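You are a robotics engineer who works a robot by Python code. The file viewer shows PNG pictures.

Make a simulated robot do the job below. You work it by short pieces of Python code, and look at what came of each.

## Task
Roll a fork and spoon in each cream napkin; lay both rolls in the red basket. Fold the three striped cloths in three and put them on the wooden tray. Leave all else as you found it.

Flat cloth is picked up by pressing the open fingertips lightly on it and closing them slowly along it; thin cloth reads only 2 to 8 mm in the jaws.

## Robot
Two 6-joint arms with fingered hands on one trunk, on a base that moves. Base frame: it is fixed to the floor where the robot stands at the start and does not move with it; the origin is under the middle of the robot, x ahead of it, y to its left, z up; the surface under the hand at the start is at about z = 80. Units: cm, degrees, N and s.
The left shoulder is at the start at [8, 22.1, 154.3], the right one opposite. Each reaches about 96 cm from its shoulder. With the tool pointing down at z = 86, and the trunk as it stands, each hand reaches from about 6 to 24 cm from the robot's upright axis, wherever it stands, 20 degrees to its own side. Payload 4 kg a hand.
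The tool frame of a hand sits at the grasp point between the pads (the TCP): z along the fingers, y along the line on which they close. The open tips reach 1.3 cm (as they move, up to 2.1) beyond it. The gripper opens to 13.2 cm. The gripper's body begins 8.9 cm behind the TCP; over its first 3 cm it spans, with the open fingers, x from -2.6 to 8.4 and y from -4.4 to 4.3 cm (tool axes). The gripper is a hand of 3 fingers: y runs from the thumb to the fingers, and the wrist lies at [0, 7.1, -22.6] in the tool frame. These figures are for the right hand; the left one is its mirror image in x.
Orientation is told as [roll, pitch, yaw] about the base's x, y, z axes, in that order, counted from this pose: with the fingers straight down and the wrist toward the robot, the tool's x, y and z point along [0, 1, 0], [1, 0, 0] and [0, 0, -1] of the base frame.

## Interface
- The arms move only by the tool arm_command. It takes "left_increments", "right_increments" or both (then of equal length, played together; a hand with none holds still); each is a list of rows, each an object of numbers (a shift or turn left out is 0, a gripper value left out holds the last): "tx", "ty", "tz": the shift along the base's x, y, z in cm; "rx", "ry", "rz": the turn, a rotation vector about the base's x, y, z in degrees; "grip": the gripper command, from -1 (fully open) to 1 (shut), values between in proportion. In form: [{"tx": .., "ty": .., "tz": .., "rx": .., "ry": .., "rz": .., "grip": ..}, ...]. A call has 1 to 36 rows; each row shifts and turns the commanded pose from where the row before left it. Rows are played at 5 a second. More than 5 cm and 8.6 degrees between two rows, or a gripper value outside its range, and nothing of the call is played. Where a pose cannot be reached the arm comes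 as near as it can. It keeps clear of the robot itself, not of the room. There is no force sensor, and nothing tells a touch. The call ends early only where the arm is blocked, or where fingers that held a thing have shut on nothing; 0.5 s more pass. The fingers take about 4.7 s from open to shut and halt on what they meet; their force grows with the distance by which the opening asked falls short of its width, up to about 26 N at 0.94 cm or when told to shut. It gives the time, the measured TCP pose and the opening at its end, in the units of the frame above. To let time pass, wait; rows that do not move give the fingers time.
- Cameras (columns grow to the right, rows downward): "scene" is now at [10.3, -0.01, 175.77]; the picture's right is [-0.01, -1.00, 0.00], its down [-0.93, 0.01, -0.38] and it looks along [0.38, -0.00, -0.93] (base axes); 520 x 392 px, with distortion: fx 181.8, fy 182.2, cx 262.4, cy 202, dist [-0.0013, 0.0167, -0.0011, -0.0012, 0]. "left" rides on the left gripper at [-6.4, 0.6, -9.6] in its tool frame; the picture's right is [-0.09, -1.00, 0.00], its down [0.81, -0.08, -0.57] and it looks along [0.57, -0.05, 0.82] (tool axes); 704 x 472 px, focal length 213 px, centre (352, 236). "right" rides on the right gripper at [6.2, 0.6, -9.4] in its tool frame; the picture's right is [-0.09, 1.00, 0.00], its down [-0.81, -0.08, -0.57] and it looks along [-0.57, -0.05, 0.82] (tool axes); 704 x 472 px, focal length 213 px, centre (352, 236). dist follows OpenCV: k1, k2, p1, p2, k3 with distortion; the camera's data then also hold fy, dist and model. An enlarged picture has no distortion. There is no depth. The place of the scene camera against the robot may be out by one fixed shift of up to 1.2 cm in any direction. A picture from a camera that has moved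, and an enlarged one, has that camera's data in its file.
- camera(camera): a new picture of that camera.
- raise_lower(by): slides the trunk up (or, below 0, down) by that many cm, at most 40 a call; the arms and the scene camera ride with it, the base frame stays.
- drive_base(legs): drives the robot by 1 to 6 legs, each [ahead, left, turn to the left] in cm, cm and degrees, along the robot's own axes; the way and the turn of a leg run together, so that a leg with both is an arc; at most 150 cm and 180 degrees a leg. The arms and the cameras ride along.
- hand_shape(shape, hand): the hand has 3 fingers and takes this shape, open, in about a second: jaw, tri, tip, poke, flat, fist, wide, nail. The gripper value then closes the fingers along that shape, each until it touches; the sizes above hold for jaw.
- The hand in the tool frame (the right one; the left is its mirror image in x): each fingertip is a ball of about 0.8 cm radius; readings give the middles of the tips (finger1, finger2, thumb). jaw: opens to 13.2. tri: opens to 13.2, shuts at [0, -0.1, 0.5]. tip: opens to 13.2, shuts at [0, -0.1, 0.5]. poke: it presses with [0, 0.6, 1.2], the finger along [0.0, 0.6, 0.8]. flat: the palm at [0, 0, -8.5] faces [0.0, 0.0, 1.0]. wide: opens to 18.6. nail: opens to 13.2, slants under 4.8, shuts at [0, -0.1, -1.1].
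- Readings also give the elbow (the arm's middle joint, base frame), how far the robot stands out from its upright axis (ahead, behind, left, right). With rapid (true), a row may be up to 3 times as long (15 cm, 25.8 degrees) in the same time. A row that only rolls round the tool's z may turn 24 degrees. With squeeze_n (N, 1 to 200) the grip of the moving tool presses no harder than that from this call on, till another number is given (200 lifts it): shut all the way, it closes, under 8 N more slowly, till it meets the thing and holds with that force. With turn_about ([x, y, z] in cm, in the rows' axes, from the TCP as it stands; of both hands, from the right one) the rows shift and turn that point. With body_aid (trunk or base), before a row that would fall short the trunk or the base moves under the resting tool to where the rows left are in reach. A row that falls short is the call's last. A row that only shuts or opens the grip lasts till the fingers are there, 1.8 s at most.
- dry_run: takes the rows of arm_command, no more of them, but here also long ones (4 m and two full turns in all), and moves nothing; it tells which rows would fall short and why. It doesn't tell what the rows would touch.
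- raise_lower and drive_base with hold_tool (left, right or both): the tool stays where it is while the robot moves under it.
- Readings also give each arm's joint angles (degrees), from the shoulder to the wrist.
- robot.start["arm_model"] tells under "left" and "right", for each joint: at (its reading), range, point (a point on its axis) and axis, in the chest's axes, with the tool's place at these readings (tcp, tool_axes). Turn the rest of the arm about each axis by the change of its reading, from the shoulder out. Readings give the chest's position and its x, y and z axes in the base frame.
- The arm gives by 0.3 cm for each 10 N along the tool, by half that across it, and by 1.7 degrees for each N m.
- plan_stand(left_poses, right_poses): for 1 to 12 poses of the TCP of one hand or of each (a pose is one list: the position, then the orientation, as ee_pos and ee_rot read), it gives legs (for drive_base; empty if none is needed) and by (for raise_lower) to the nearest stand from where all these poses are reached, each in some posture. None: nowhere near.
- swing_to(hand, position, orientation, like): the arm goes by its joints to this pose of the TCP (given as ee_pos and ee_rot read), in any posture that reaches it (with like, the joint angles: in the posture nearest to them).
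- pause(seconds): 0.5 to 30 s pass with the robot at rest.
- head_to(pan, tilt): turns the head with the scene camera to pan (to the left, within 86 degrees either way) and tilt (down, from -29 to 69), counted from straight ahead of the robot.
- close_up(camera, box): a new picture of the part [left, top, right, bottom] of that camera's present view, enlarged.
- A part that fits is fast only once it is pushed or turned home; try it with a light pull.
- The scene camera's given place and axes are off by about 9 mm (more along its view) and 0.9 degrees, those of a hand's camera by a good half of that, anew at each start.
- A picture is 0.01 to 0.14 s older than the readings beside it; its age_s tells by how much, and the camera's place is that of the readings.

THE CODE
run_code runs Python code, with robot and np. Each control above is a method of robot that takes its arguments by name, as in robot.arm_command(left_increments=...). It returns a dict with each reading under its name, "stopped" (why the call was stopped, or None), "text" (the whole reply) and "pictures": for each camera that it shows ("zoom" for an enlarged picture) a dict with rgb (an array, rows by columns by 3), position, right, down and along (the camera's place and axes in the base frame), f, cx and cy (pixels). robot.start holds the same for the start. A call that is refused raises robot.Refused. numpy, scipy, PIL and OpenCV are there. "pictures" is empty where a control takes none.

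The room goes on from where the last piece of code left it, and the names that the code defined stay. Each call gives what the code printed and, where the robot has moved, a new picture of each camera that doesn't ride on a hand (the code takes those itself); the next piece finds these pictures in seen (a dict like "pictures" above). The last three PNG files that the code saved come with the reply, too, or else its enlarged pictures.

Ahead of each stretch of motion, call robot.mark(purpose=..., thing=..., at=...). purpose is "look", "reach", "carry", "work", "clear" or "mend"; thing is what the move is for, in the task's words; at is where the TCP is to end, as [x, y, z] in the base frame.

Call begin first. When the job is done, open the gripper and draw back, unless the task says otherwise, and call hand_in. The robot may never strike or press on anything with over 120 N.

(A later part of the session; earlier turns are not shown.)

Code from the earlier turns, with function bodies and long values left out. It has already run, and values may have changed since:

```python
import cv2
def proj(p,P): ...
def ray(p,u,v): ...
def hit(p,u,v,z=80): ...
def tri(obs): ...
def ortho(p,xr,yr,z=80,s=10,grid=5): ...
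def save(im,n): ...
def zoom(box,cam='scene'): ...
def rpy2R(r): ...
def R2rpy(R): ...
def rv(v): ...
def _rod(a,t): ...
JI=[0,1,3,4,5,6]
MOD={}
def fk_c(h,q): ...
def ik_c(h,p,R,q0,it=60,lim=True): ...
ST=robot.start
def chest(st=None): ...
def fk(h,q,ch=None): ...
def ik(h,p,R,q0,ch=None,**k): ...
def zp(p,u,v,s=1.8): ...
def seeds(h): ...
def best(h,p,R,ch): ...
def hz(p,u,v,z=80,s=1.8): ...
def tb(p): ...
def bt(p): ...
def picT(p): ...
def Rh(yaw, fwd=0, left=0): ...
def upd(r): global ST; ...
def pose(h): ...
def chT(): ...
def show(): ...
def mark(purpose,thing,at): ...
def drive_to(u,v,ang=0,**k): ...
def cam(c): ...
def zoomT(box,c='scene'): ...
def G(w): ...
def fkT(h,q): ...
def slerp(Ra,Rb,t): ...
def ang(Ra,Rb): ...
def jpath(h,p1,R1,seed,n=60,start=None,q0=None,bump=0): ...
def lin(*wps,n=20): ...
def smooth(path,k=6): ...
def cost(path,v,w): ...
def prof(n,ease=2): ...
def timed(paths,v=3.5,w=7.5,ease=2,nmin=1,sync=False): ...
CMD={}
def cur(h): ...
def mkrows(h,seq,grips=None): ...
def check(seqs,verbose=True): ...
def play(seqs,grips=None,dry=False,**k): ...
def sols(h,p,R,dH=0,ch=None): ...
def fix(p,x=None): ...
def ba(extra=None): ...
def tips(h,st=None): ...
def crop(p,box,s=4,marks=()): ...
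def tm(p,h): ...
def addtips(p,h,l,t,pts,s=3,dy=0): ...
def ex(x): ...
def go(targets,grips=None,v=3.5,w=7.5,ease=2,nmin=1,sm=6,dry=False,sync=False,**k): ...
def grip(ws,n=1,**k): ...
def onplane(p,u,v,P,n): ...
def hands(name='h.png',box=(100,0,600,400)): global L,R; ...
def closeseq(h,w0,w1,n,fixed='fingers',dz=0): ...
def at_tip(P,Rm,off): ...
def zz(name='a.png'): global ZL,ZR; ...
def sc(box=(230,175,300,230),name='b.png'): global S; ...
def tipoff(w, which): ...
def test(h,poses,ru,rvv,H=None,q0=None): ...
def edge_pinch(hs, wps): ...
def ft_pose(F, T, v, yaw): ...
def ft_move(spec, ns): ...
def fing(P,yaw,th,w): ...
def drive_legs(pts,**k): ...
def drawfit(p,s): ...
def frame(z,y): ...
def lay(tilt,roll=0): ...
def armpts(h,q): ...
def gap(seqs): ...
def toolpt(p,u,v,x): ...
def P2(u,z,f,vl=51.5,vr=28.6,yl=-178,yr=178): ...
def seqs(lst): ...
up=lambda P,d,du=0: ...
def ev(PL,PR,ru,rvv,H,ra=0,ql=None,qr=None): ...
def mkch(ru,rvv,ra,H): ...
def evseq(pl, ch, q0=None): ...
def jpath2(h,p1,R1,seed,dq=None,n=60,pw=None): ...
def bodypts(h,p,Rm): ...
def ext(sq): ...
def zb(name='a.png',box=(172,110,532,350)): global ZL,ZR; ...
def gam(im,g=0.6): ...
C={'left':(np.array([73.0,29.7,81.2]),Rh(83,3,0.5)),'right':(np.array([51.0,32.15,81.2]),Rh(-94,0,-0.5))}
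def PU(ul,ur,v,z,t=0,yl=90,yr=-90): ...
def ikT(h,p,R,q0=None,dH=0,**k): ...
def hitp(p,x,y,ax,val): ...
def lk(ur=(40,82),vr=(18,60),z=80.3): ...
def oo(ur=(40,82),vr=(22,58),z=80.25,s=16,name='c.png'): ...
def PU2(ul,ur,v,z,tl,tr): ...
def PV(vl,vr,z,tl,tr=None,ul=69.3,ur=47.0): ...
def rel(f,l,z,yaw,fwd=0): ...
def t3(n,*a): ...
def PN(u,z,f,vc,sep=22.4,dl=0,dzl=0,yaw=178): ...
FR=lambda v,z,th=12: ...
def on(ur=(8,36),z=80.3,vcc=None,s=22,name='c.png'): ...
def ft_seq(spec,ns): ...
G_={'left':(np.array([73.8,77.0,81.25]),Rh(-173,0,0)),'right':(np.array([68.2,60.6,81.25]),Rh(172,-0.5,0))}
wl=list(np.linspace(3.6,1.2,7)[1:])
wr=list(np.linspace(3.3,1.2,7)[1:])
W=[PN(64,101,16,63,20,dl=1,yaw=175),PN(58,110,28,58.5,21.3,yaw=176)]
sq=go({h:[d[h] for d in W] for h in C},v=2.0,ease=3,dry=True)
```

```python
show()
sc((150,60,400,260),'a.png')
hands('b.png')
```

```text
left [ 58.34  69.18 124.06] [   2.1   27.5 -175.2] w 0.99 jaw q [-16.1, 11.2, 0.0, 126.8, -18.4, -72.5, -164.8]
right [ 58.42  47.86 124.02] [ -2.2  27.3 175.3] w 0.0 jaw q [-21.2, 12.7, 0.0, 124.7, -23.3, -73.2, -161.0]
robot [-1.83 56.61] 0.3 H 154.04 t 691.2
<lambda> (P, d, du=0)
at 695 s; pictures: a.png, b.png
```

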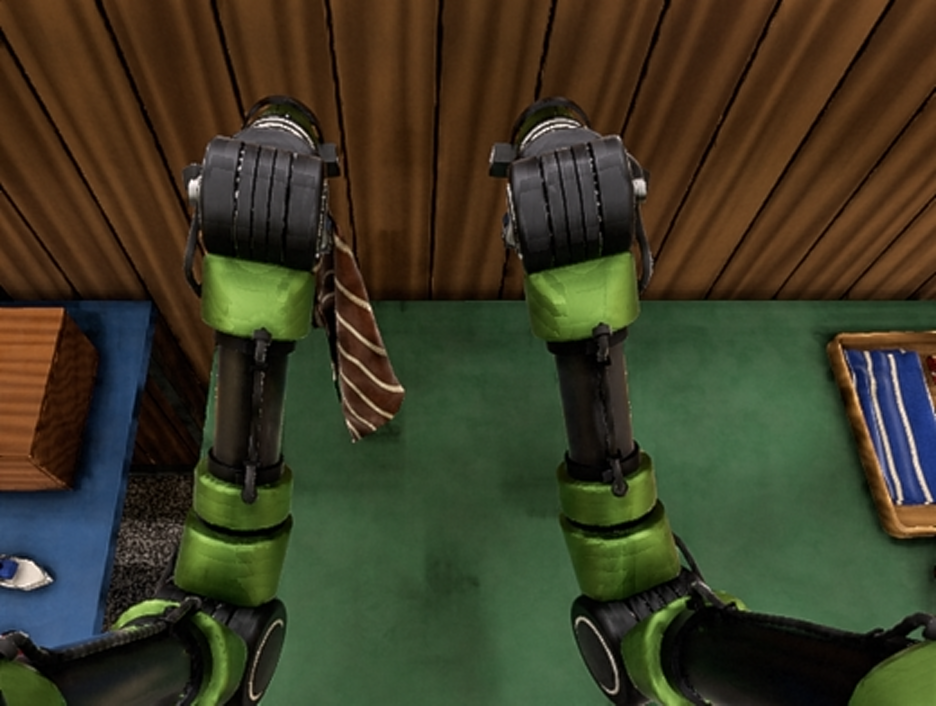

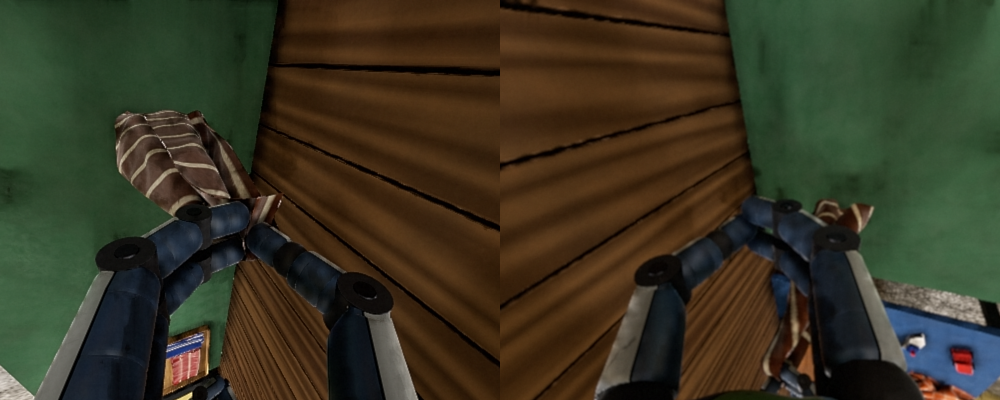

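```python
sc((210,110,290,200),'a.png')
pl=robot.close_up(camera='left',box=[190,90,400,250])['pictures']['zoom']
pr=robot.close_up(camera='right',box=[330,180,560,460])['pictures']['zoom']
from PIL import Image
Image.fromarray(pl['rgb']).save('b.png'); Image.fromarray(pr['rgb']).save('c.png')
print(pl['rgb'].shape, pr['rgb'].shape)
```

```text
(472, 704, 3) (472, 704, 3)
at 695 s; pictures: a.png, b.png, c.png
```

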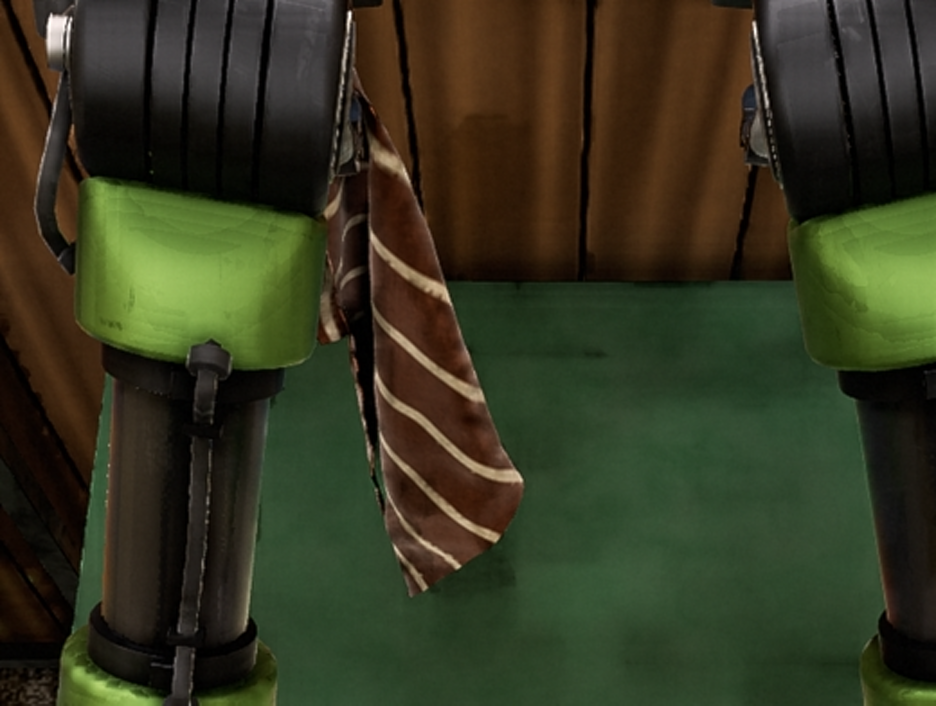

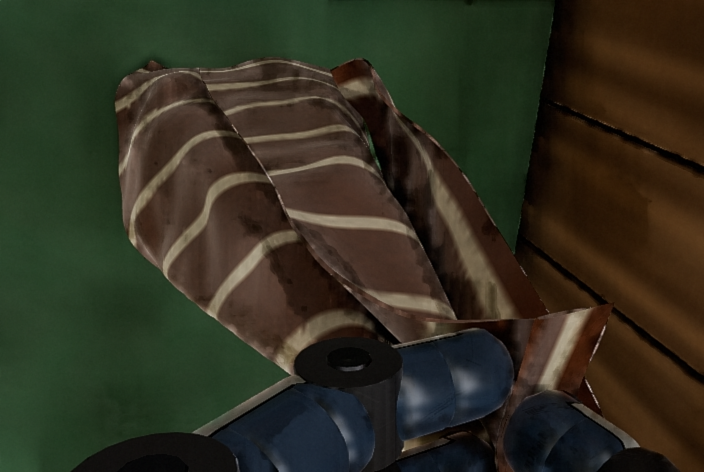

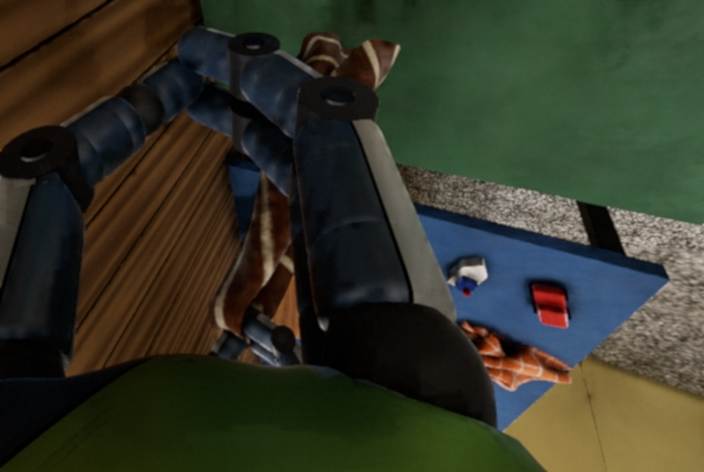

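```python
ZL=zoomT([230,100,370,193],'left'); save(gam(ZL['rgb']) if 'gam' in globals() else ZL['rgb'],'b.png')
sc((225,125,265,190),'a.png')
print(S['rgb'].shape)
ZR=zoomT([400,180,500,250],'right'); save(gam(ZR['rgb']),'c.png')
```

```text
(392, 520, 3)
at 695 s; pictures: b.png, a.png, c.png
```

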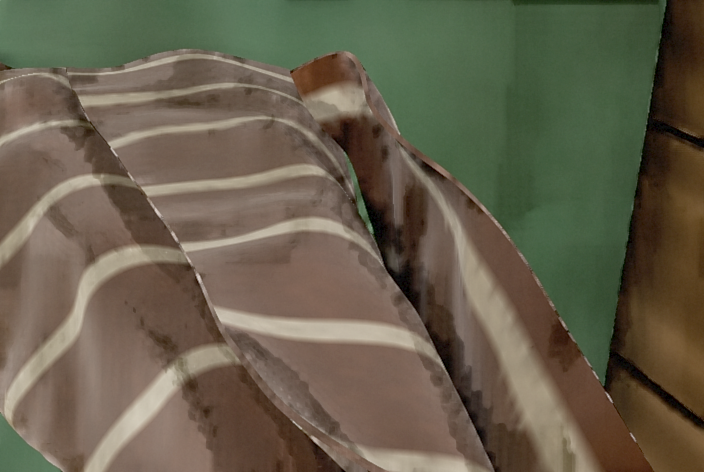

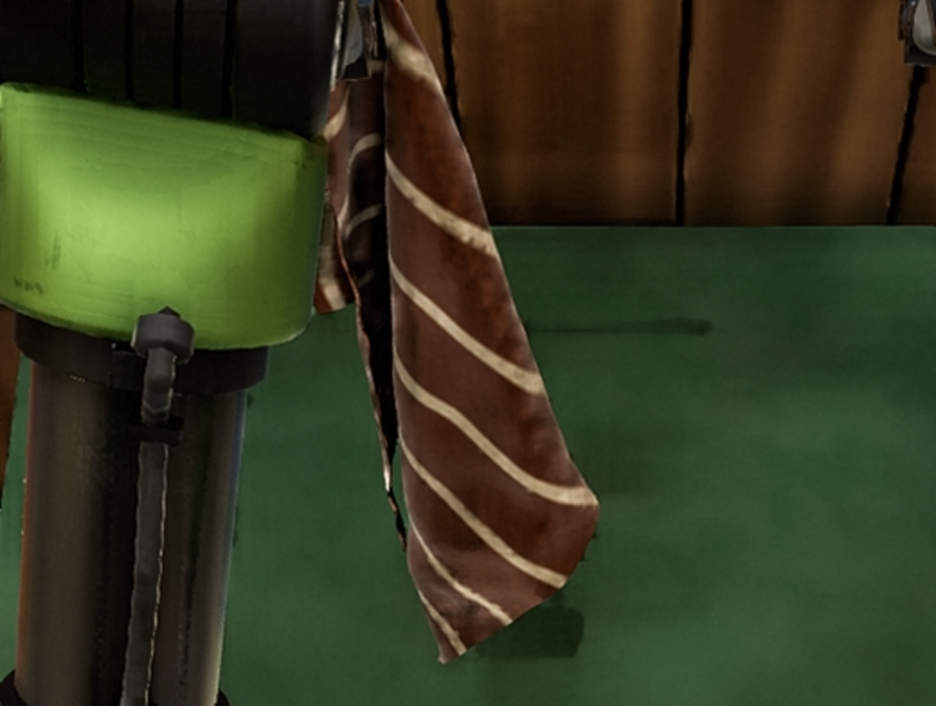

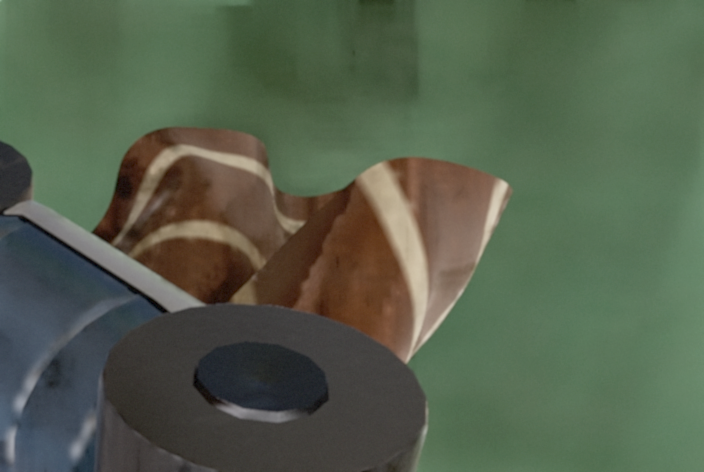

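```python
fS=fix(S); fL=fix(ZL); fR=fix(ZR)
t3('C',zp(fS,440,660),(fR,510,187))
for a in [(290,72),(350,52)]:
    for b in [(318,313),(352,303)]:
        t3('B%s%s'%(a,b),zp(fS,*b),(fL,*a))
t3('bulge',zp(fS,597,500),(fR,240,165))
t3('bulge2',zp(fS,565,585),(fR,365,175))
print(fL['position'],fR['position'],fS['position'])
```

```text
C [51.9 67.4 85.7] [0.86 0.86]
B(290, 72)(318, 313) [ 60.1  71.9 103.3] [0.1 0.1]
B(290, 72)(352, 303) [ 60.7  71.2 102.6] [0.82 0.82]
B(350, 52)(318, 313) [ 62.2  72.3 100.7] [0.06 0.06]
B(350, 52)(352, 303) [62.9 71.6 99.7] [0.69 0.69]
bulge [57.5 60.8 94.5] [1.2 1.2]
bulge2 [54.5 62.4 91.6] [1.15 1.15]
[ 52.9366533   75.81734558 132.18743702] [ 52.19525016  40.78556822 133.11088987] [  7.70592943  57.70341411 173.5043627 ]
at 695 s; pictures: none, as the robot has not moved
```

```python
am=robot.start['arm_model']['left']
print(am if not isinstance(am,dict) else {k:(v if k!='joints' else [j['range'] for j in v]) for k,v in am.items()})
A=np.array
for yw in (-175,-190,-200):
    print('yaw',yw)
    sq=go({'left':[(A([57,38,123.5]),Rh(yw,30))],'right':[(A([52,14,120]),Rh(178,27))]},dry=True)
    print('gap',gap(sq))
```

```text
{'at': [5.37, 44.0, 0.0, 32.32, -3.9, -116.0, -5.9], 'range': [[-107.0, 107.0], [-66.0, 124.0], [0.0, 0.0], [2.0, 147.0], [-164.0, 164.0], [-115.0, 115.0], [-172.0, 172.0]], 'point': [[7.41, 22.03, 10.41], [7.45, 22.03, 0.05], [15.25, 22.77, -8.02], [36.18, 24.74, -24.19], [45.9, 25.65, -30.43], [68.42, 27.77, -35.85], [63.95, 27.78, -41.24]], 'axis': [[-0.0036, -0.0003, 1.0], [0.0937, -0.9956, 0.0], [0.0, 0.0, 0.0], [0.0937, -0.9956, 0.0], [-0.9682, -0.0911, 0.2331], [0.0777, -0.9948, -0.0662], [0.6383, -0.0014, 0.7698]], 'slides': [False, False, False, False, False, False, False], 'tcp': [61.48, 27.79, -58.45],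 'tool_axes': [[0.0015, 1.0, 0.0005], [1.0, -0.0015, 0.0059], [0.0059, 0.0005, -1.0]]}
yaw -175
left n 12 err 0.02 margin 8.4 jump 4.8 [ -51.   31.    0.   92.  -52.  -74. -133.] zmin 123.5
right n 12 err 12.18 margin 0.0 jump 6.1 [  35.    8.    0.  125.   32.  -73. -172.] zmin 120.0
gap 20.0
yaw -190
left n 12 err 0.02 margin 7.8 jump 4.3 [ -50.   29.    0.   95.  -43.  -68. -148.] zmin 123.5
right n 12 err 12.18 margin 0.0 jump 6.1 [  35.    8.    0.  125.   32.  -73. -172.] zmin 120.0
gap 20.2
yaw -200
left n 12 err 0.02 margin 7.5 jump 4.1 [ -48.   28.    0.   97.  -36.  -66. -160.] zmin 123.5
right n 12 err 12.18 margin 0.0 jump 6.1 [  35.    8.    0.  125.   32.  -73. -172.] zmin 120.0
gap 20.2
at 695 s; pictures: none, as the robot has not moved
```

```python
Lp=[(A([57,44,123]),Rh(-197,29)),(A([55.5,46,117.5]),Rh(-197,29)),(A([47.5,59.5,101]),Rh(-187,28)),(A([40,72,85.5]),Rh(-177,25))]
Rp=[(A([54,22,122]),Rh(158,27)),(A([52,22,118]),Rh(158,27)),(A([48,29,110]),Rh(165,22)),(A([44,38,102]),Rh(170,18))]
sq1=go({'left':Lp[:1],'right':Rp[:1]},dry=True); print(gap(sq1))
sv=dict(CMD)
CMD['left']=Lp[0]; CMD['right']=Rp[0]
sq2=go({'left':Lp[1:],'right':Rp[1:]},dry=True,v=2.6,sync=True); print(gap(sq2))
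CMD.clear(); CMD.update(sv)
```

```text
left n 10 err 0.02 margin 7.4 jump 4.0 [ -44.   23.    0.  105.  -32.  -67. -162.] zmin 123.0
right n 10 err 0.01 margin 1.4 jump 5.2 [  17.    5.    0.  131.    2.  -71. -171.] zmin 122.0
20.3
left n 22 err 0.00 margin 10.2 jump 27.6 [-21. -23.   0.  93. -72. -22. -97.] zmin 85.5
right n 22 err 0.02 margin 0.1 jump 38.7 [ -11.  -20.    0.  123.  -21.  -48. -152.] zmin 102.0
21.6
at 695 s; pictures: none, as the robot has not moved
```

```python
Rp=[(A([54,23,122]),Rh(153,27)),(A([52,23,118]),Rh(153,27)),(A([48,29,110]),Rh(160,22)),(A([44,38,102]),Rh(168,18))]
mark('mend','brown striped cloth',[40,72,85.5])
go({'left':Lp[:1],'right':Rp[:1]},{'right':4.4},v=2.8,ease=3)
sc((180,90,380,240),'a.png')
sq2=go({'left':Lp[1:],'right':Rp[1:]},dry=True,v=2.6,sync=True); print(gap(sq2))
```

```text
left at [ 56.94  43.81 122.99] off [-0.06 -0.19 -0.01] ang 0.3 w 0.99 t 698.7
right at [ 53.9   23.   122.11] off [-0.1   0.    0.11] ang 0.3 w 4.32 t 698.7
left n 22 err 0.01 margin 10.1 jump 5.3 [-21. -23.   0.  93. -72. -22. -98.] zmin 85.5
right n 22 err 0.02 margin 8.1 jump 2.8 [ -12.  -20.    0.  123.  -23.  -49. -148.] zmin 102.0
20.2
at 699 s; pictures: scene, a.png
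```

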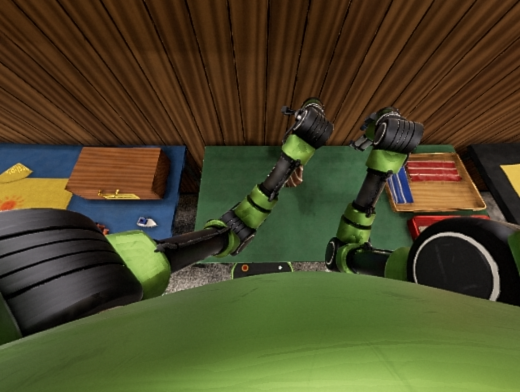

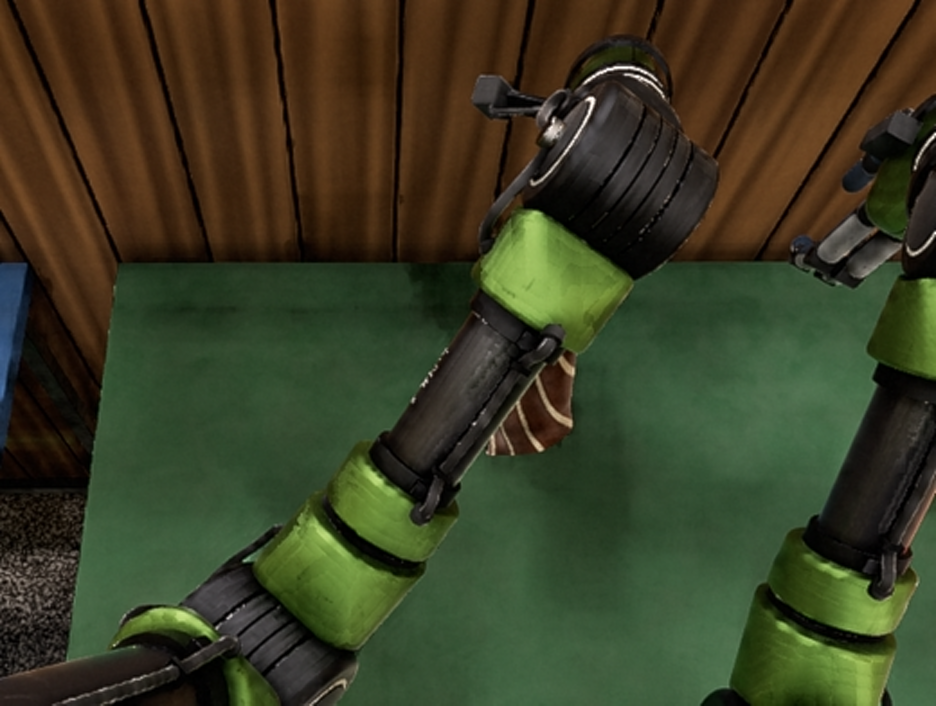

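```python
hands('b.png',box=(100,0,600,472))
ZL=zoomT([190,80,400,220],'left'); save(gam(ZL['rgb']),'a.png')
```

```text
at 700 s; pictures: b.png, a.png
```

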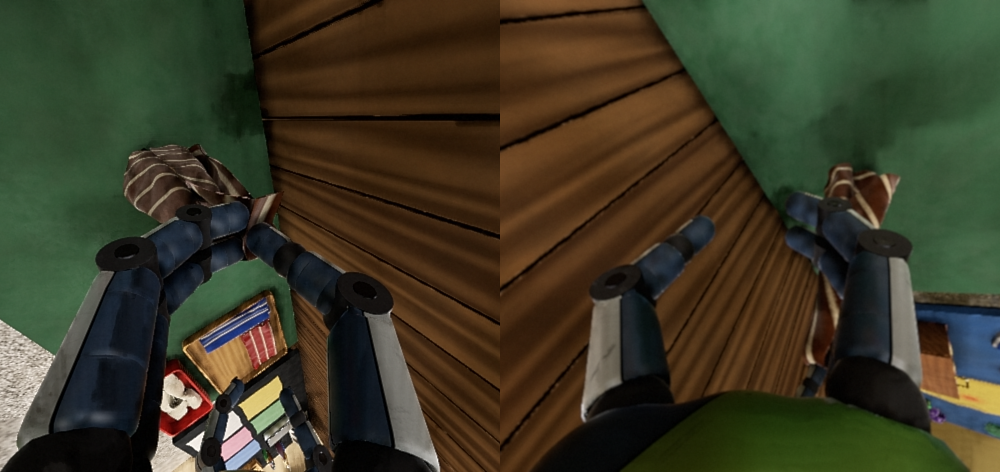

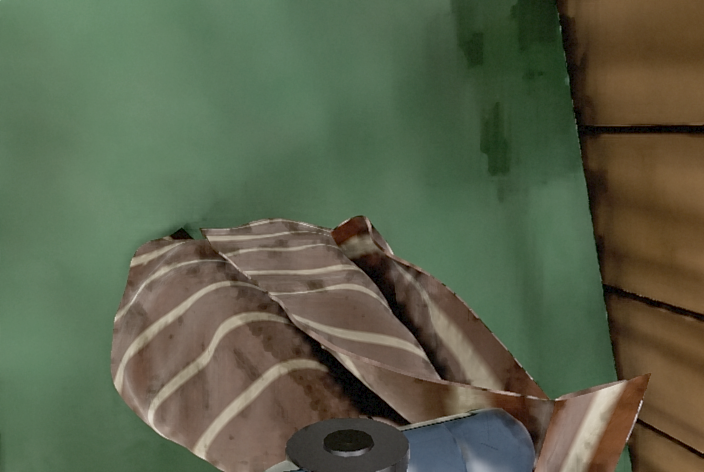

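```python
Lp=[None,(A([55.5,45.5,117.5]),Rh(-197,29)),(A([43.5,57,101]),Rh(-192,27)),(A([37,71,86]),Rh(-180,25))]
Rp=[None,(A([52,23,118]),Rh(153,27)),(A([48,28,110]),Rh(160,22)),(A([45,37,101]),Rh(168,18))]
sq2=go({'left':Lp[1:],'right':Rp[1:]},dry=True,v=2.6,sync=True); print(gap(sq2))
play(sq2)
sc((200,110,340,240),'a.png')
hands('b.png',box=(100,0,600,472))
```

```text
left n 22 err 0.01 margin 10.2 jump 5.4 [-27. -27.   0.  97. -74. -25. -95.] zmin 86.0
right n 22 err 0.02 margin 7.2 jump 2.8 [  -9.  -19.    0.  120.  -21.  -47. -151.] zmin 101.0
20.1
left at [37.   70.83 86.02] off [ 0.   -0.17  0.02] ang 0.3 w 0.87 t 705.1
right at [ 44.88  36.99 101.07] off [-0.12 -0.01  0.07] ang 0.3 w 4.32 t 705.1
at 705 s; pictures: scene, a.png, b.png
```

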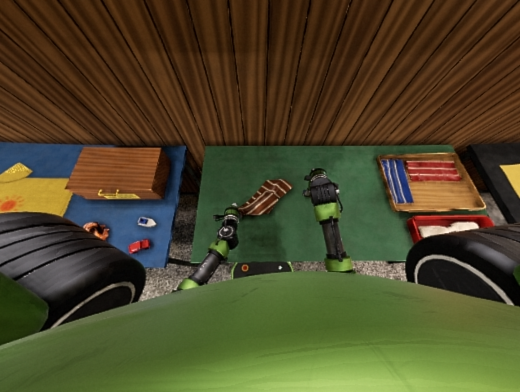

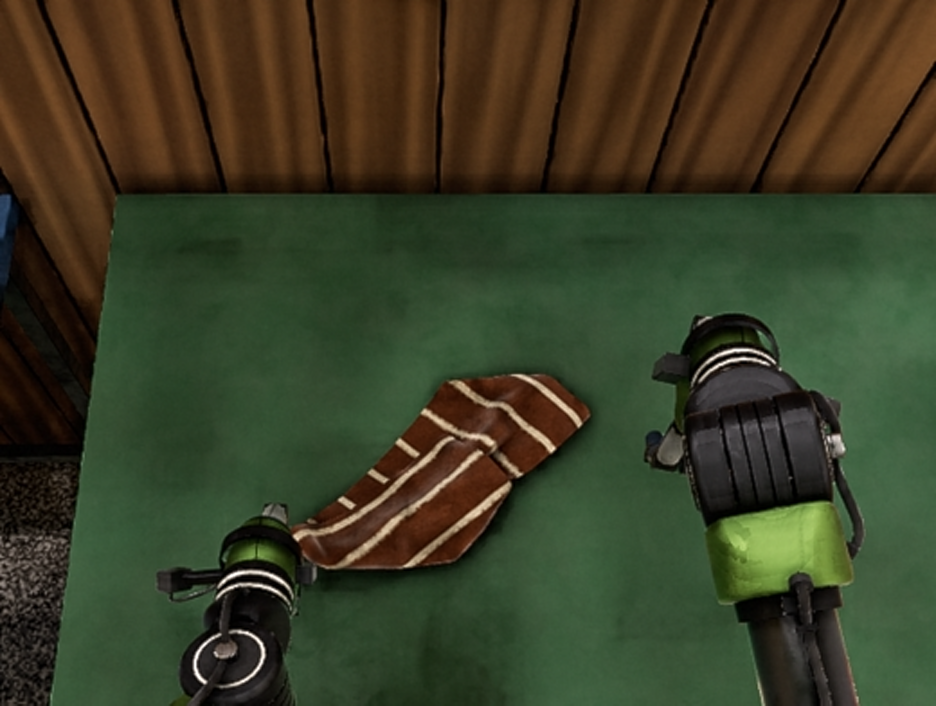

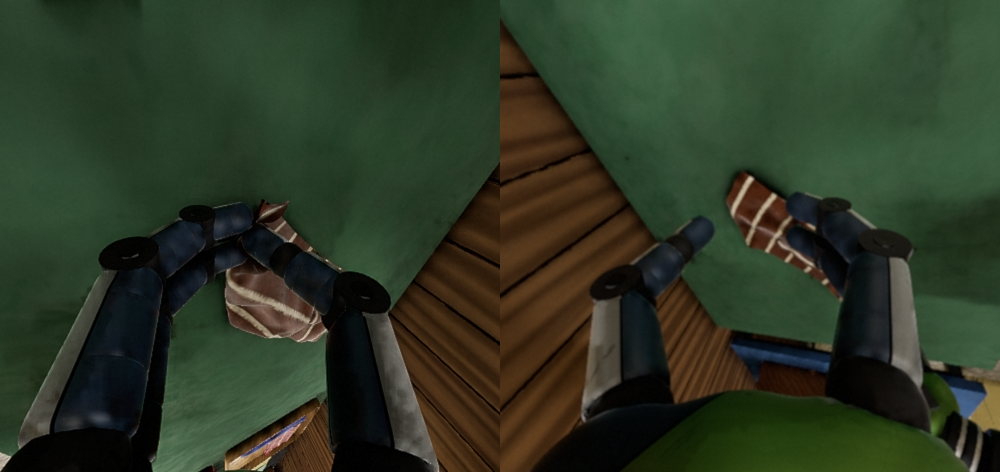

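```python
sc((232,168,302,222),'a.png')
o=ortho(fix(S),(30,66),(40,78),80.6,22,5); save(gam(o,0.75),'b.png')
ZR=zoomT([310,160,460,300],'right'); save(gam(ZR['rgb']),'c.png')
```

```text
at 705 s; pictures: a.png, b.png, c.png
```

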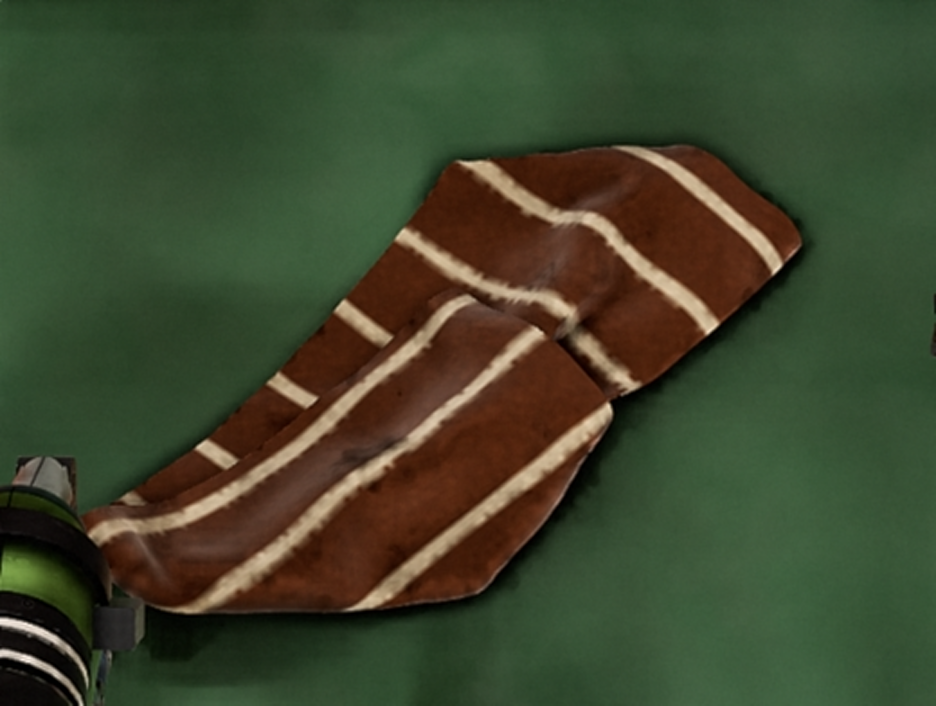

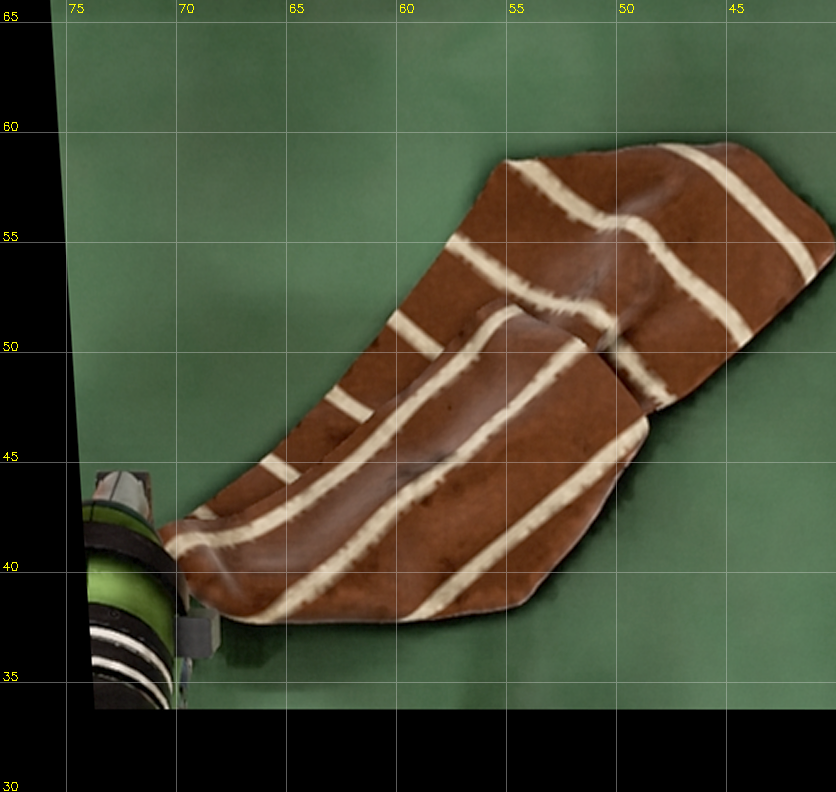

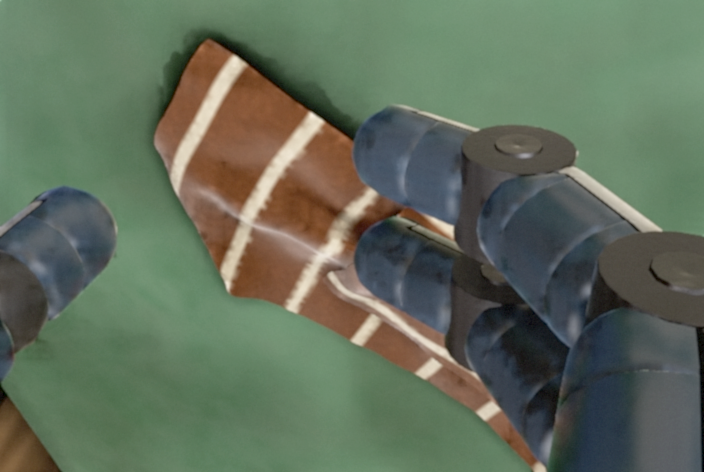

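```python
sc((256,180,282,200),'a.png'); save(gam(cv2.resize(S['rgb'],None,fx=1.8,fy=1.8,interpolation=cv2.INTER_CUBIC)),'a.png')
ZR=zoomT([350,215,440,275],'right'); save(gam(ZR['rgb']),'c.png')
ZL=zoomT([300,190,480,350],'left'); save(gam(ZL['rgb']),'b.png')
```

```text
at 705 s; pictures: a.png, c.png, b.png
```

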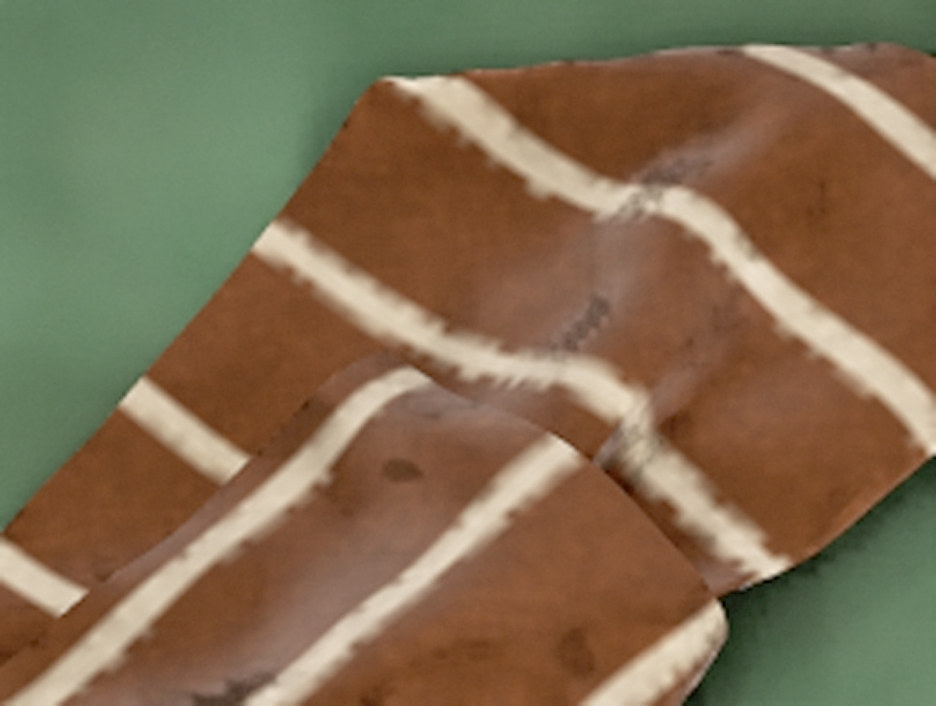

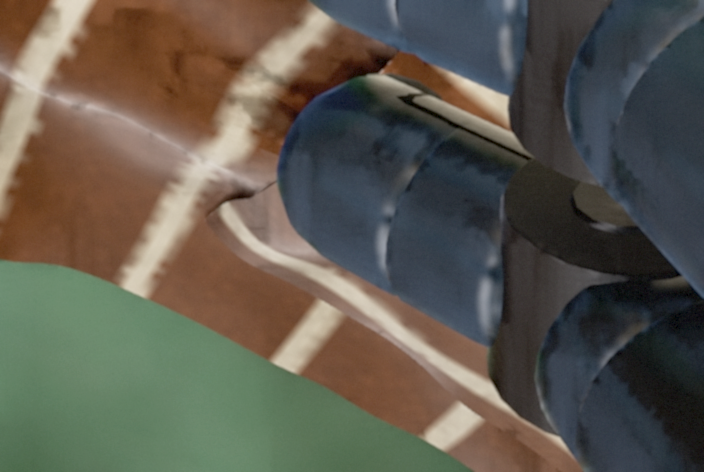

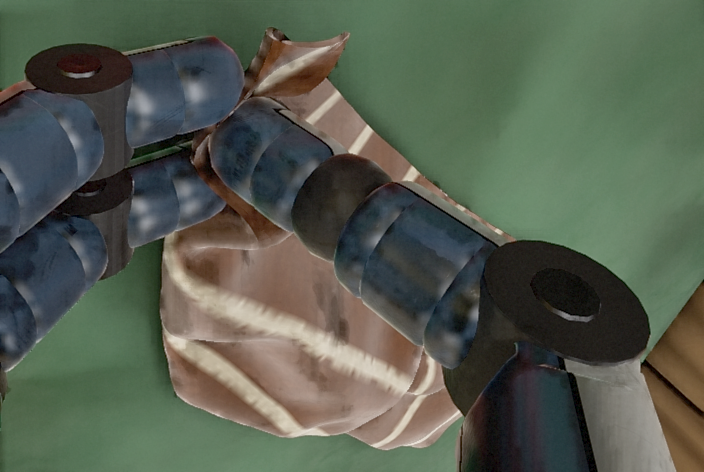

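```python
fS=fix(S); fR=fix(ZR)
t3('B stripe end',zp(fS,415,372),(fR,224,205))
t3('B tip',zp(fS,385,350),(fR,207,217))
t3('stripe7 edge',zp(fS,265,235),(fR,135,287))
t3('stripe6 edge',zp(fS,135,392),(fR,287,367))
t3('stripe5 edge',zp(fS,0,555),(fR,440,445))
t3('stripe7 crest',zp(fS,570,368),(fR,215,165))
t3('stripe3 end',zp(fS,718,610),(fR,420,65))
```

```text
B stripe end [51.7 54.5 81. ] [0.14 0.14]
B tip [52.4 55.1 80.7] [0.13 0.13]
stripe7 edge [54.9 57.5 80.6] [0.16 0.16]
stripe6 edge [51.3 60.1 80.9] [0.14 0.14]
stripe5 edge [47.8 62.7 81.1] [0.12 0.12]
stripe7 crest [50.8 51.6 83.1] [0.13 0.13]
stripe3 end [45.7 49.  83.5] [0.03 0.03]
at 705 s; pictures: none, as the robot has not moved
```

```python
sc((262,170,302,200),'a.png')
o=ortho(fix(S),(45,63),(37,55),80.3,40,2); save(gam(o,0.75),'a.png')
o2=ortho(fix(zoomT([310,160,460,300],'right')),(45,63),(37,55),80.3,40,2); save(gam(o2,0.75),'b.png')
def chain(h,wps,q=None,n=8):
    q=np.array(ST[h+'_joint angles']) if q is None else q; rg=MOD[h]['rng']; P0=cur(h)
    for P in wps:
        mg=999;w=0
        for t in np.linspace(0,1,n+1)[1:]:
            q,e=ikT(h,P0[0]*(1-t)+P[0]*t,slerp(P0[1],P[1],t),q); w=max(w,e); mg=min(mg,np.minimum(q-rg[:,0],rg[:,1]-q)[JI].min())
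        print(h,np.round(P[0],1),'err %.2f mg %.1f'%(w,mg),np.round(q)); P0=P
chain('right',[(A([53.9,44.6,85]),Rh(140,0)),(A([53.9,44.6,81.25]),Rh(140,0)),(A([43,31,106]),Rh(145,10)),(A([62,39,84]),Rh(145,15)),(A([34,50,90]),Rh(155,0)),(A([33,52,81.3]),Rh(155,0))])
chain('left',[(A([28,64,106]),Rh(-165,10)),(A([47,72,84]),Rh(-165,20))])
```

```text
right [53.9 44.6 85. ] err 0.00 mg 28.0 [ -19.   14.    0.   64.  -39.  -61. -107.]
right [53.9 44.6 81.2] err 0.01 mg 50.7 [ -19.   17.    0.   53.  -42.  -55. -100.]
right [ 43  31 106] err 0.02 mg 19.4 [  -1.  -14.    0.  128.  -24.  -71. -143.]
right [62 39 84] err 0.02 mg 26.3 [-11.  17.   0.  53. -54. -38. -96.]
right [34 50 90] err 0.01 mg 41.2 [ -40.  -14.    0.  103.  -37.  -74. -109.]
right [33.  52.  81.3] err 0.02 mg 42.2 [-44. -10.   0.  85. -41. -65. -96.]
left [ 28  64 106] err 0.01 mg 10.6 [ -55.  -26.    0.  136.  -45.  -87. -117.]
left [47 72 84] err 0.01 mg 15.5 [ -18.  -10.    0.   83.  -57.  -29. -105.]
at 705 s; pictures: a.png, b.png
```

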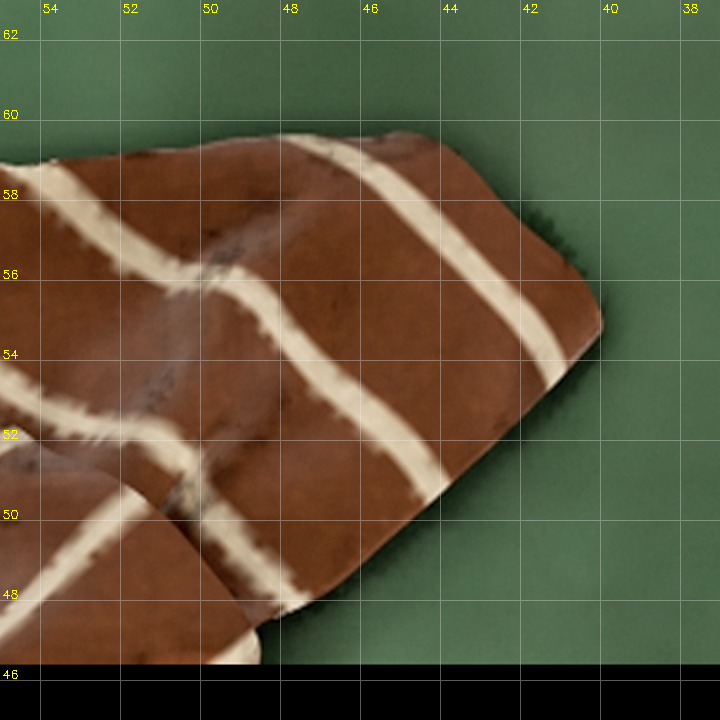

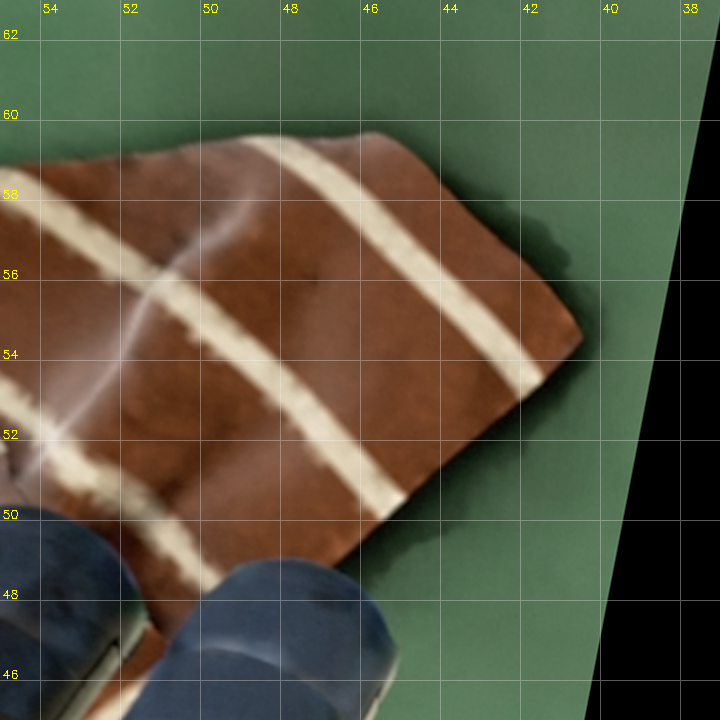

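```python
mark('mend','brown striped cloth',[53.5,44.4,81.25])
sq=go({'right':[(A([51.5,43,90]),Rh(138,4)),(A([53.5,44.4,84.2]),Rh(133,0))]},dry=True); print(gap({'left':[cur('left')]*len(sq['right']),'right':sq['right']}))
play(sq)
ZR=zoomT([212,130,492,320],'right'); save(gam(ZR['rgb']),'a.png')
o2=ortho(fix(ZR),(45,63),(37,55),80.5,40,2); save(gam(o2,0.75),'b.png'); print(tips('right'))
```

```text
right n 9 err 0.00 margin 24.7 jump 10.2 [-19.  15.   0.  61. -41. -64. -99.] zmin 84.2
29.4
right at [53.36 44.36 84.23] off [-0.14 -0.04  0.03] ang 0.5 w 4.32 t 707.4
[[50.40276068 45.73756282 83.57315967]
 [52.19676051 47.39196674 83.67470915]
 [55.48900152 42.05775841 83.89189722]]
at 707 s; pictures: scene, a.png, b.png
```

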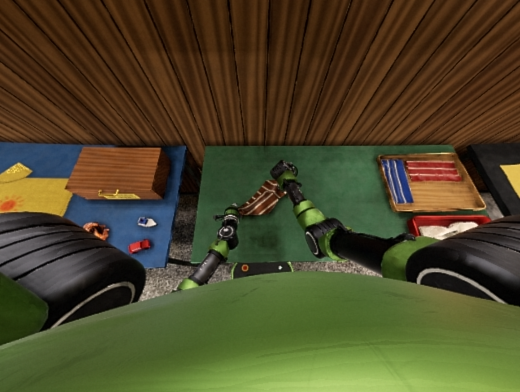

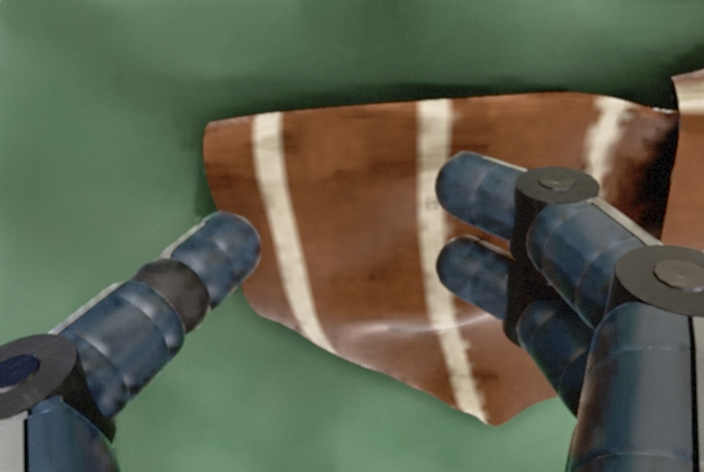

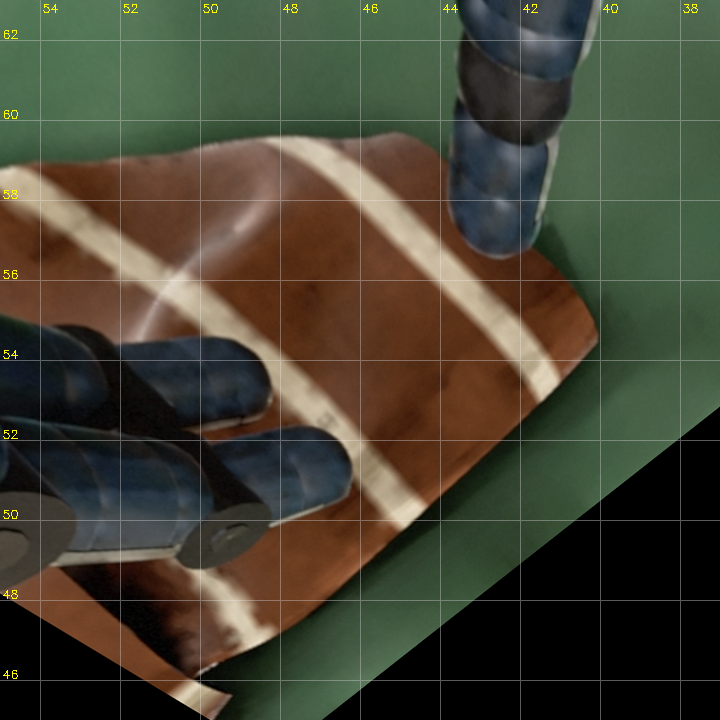

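```python
go({'right':[(A([53.7,44.6,81.25]),Rh(133,0))]},v=1.2)
s_,w_=closeseq('right',4.4,1.6,7,fixed=None)
play({'right':s_},{'right':w_})
ZR=zoomT([212,130,492,320],'right'); save(gam(ZR['rgb']),'a.png')
grip({'right':0},2)
ZR=zoomT([212,130,492,320],'right'); save(gam(ZR['rgb']),'b.png')
```

```text
right at [53.66 44.62 81.62] off [-0.04  0.02  0.37] ang 0.2 w 4.37 t 708.8
right at [53.67 44.63 81.47] off [-0.03  0.03  0.22] ang 0.2 w 1.59 t 712.0
right at [53.72 44.65 81.49] off [0.02 0.05 0.24] ang 0.2 w 1.31 t 713.1
at 713 s; pictures: scene, a.png, b.png
```

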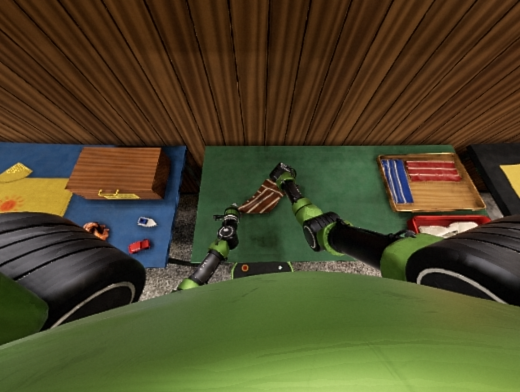

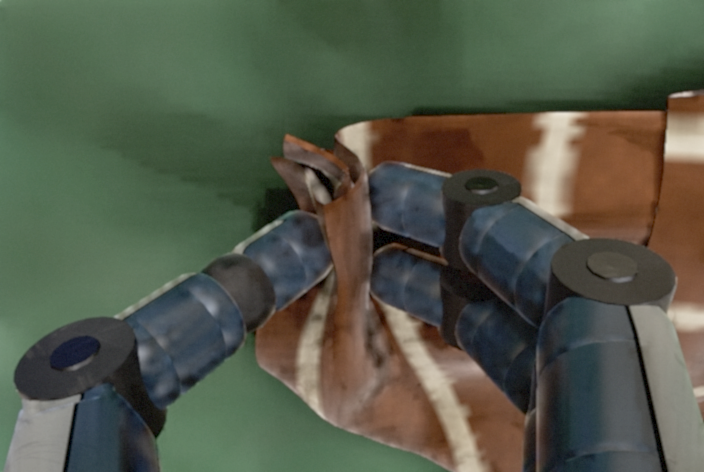

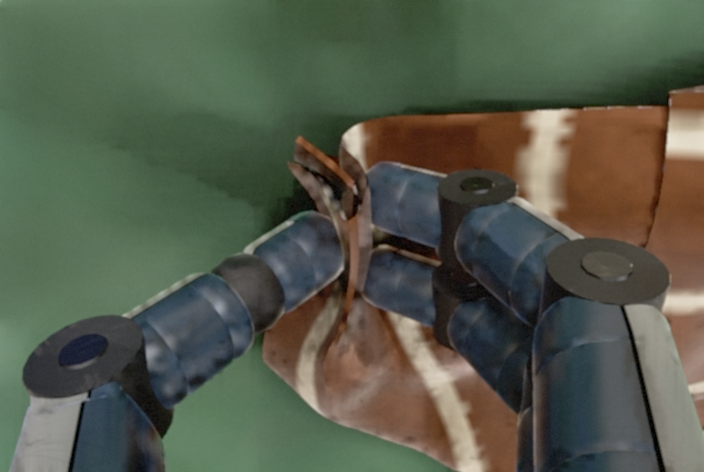

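```python
mark('mend','brown striped cloth',[45,37,108])
sq=go({'left':[(A([36.5,70.5,92]),Rh(-178,22)),(A([31,64.5,108]),Rh(-170,12))],'right':[(A([52.5,44,90]),Rh(134,2)),(A([45,37,108]),Rh(138,8))]},dry=True,v=2.4,sync=True); print(gap(sq), [round(float(np.linalg.norm(a[0]-b[0])),1) for a,b in zip(sq['left'],sq['right'])])
play(sq)
sc((205,135,335,245),'a.png'); hands('b.png',box=(100,0,600,472))
```

```text
left n 15 err 0.01 margin 8.9 jump 6.0 [ -48.  -25.    0.  138.  -41.  -81. -127.] zmin 86.5
right n 15 err 0.01 margin 22.3 jump 7.3 [ -13.   -6.    0.  125.  -33.  -86. -131.] zmin 82.0
24.7 [31.5, 31.4, 31.3, 31.1, 31.1, 31.0, 31.0, 30.9, 30.9, 30.9, 30.9, 30.9, 30.9, 30.9, 30.9]
left at [ 31.06  64.32 108.06] off [ 0.06 -0.18  0.06] ang 0.4 w 0.87 t 716.7
right at [ 44.97  37.01 108.01] off [-0.03  0.01  0.01] ang 0.4 w 1.24 t 716.7
at 717 s; pictures: scene, a.png, b.png
```

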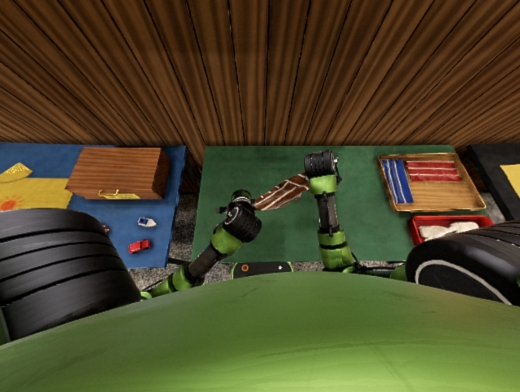

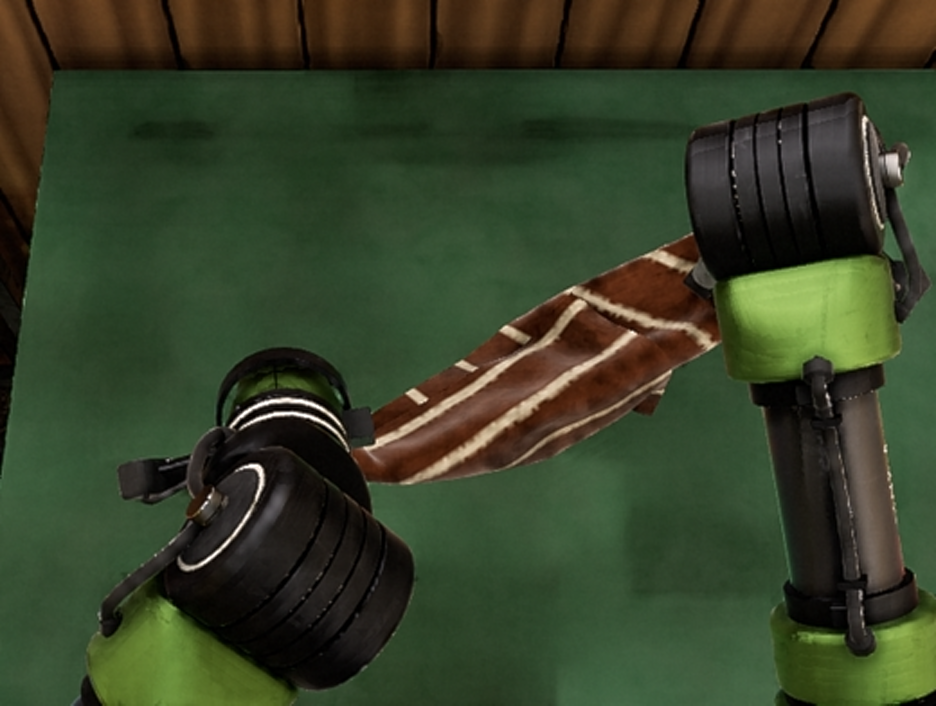

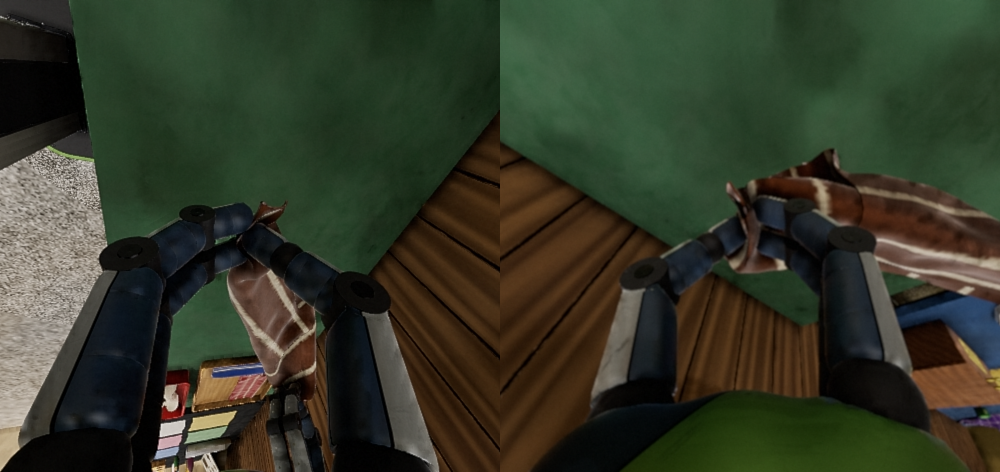

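```python
sc((248,165,318,218),'a.png'); save(gam(cv2.resize(S['rgb'],None,fx=1.8,fy=1.8,interpolation=cv2.INTER_CUBIC),0.7),'a.png')
ZR=zoomT([300,110,660,352],'right'); save(gam(ZR['rgb']),'b.png')
ZL=zoomT([270,190,470,420],'left'); save(gam(ZL['rgb']),'c.png')
```

```text
at 718 s; pictures: a.png, b.png, c.png
```

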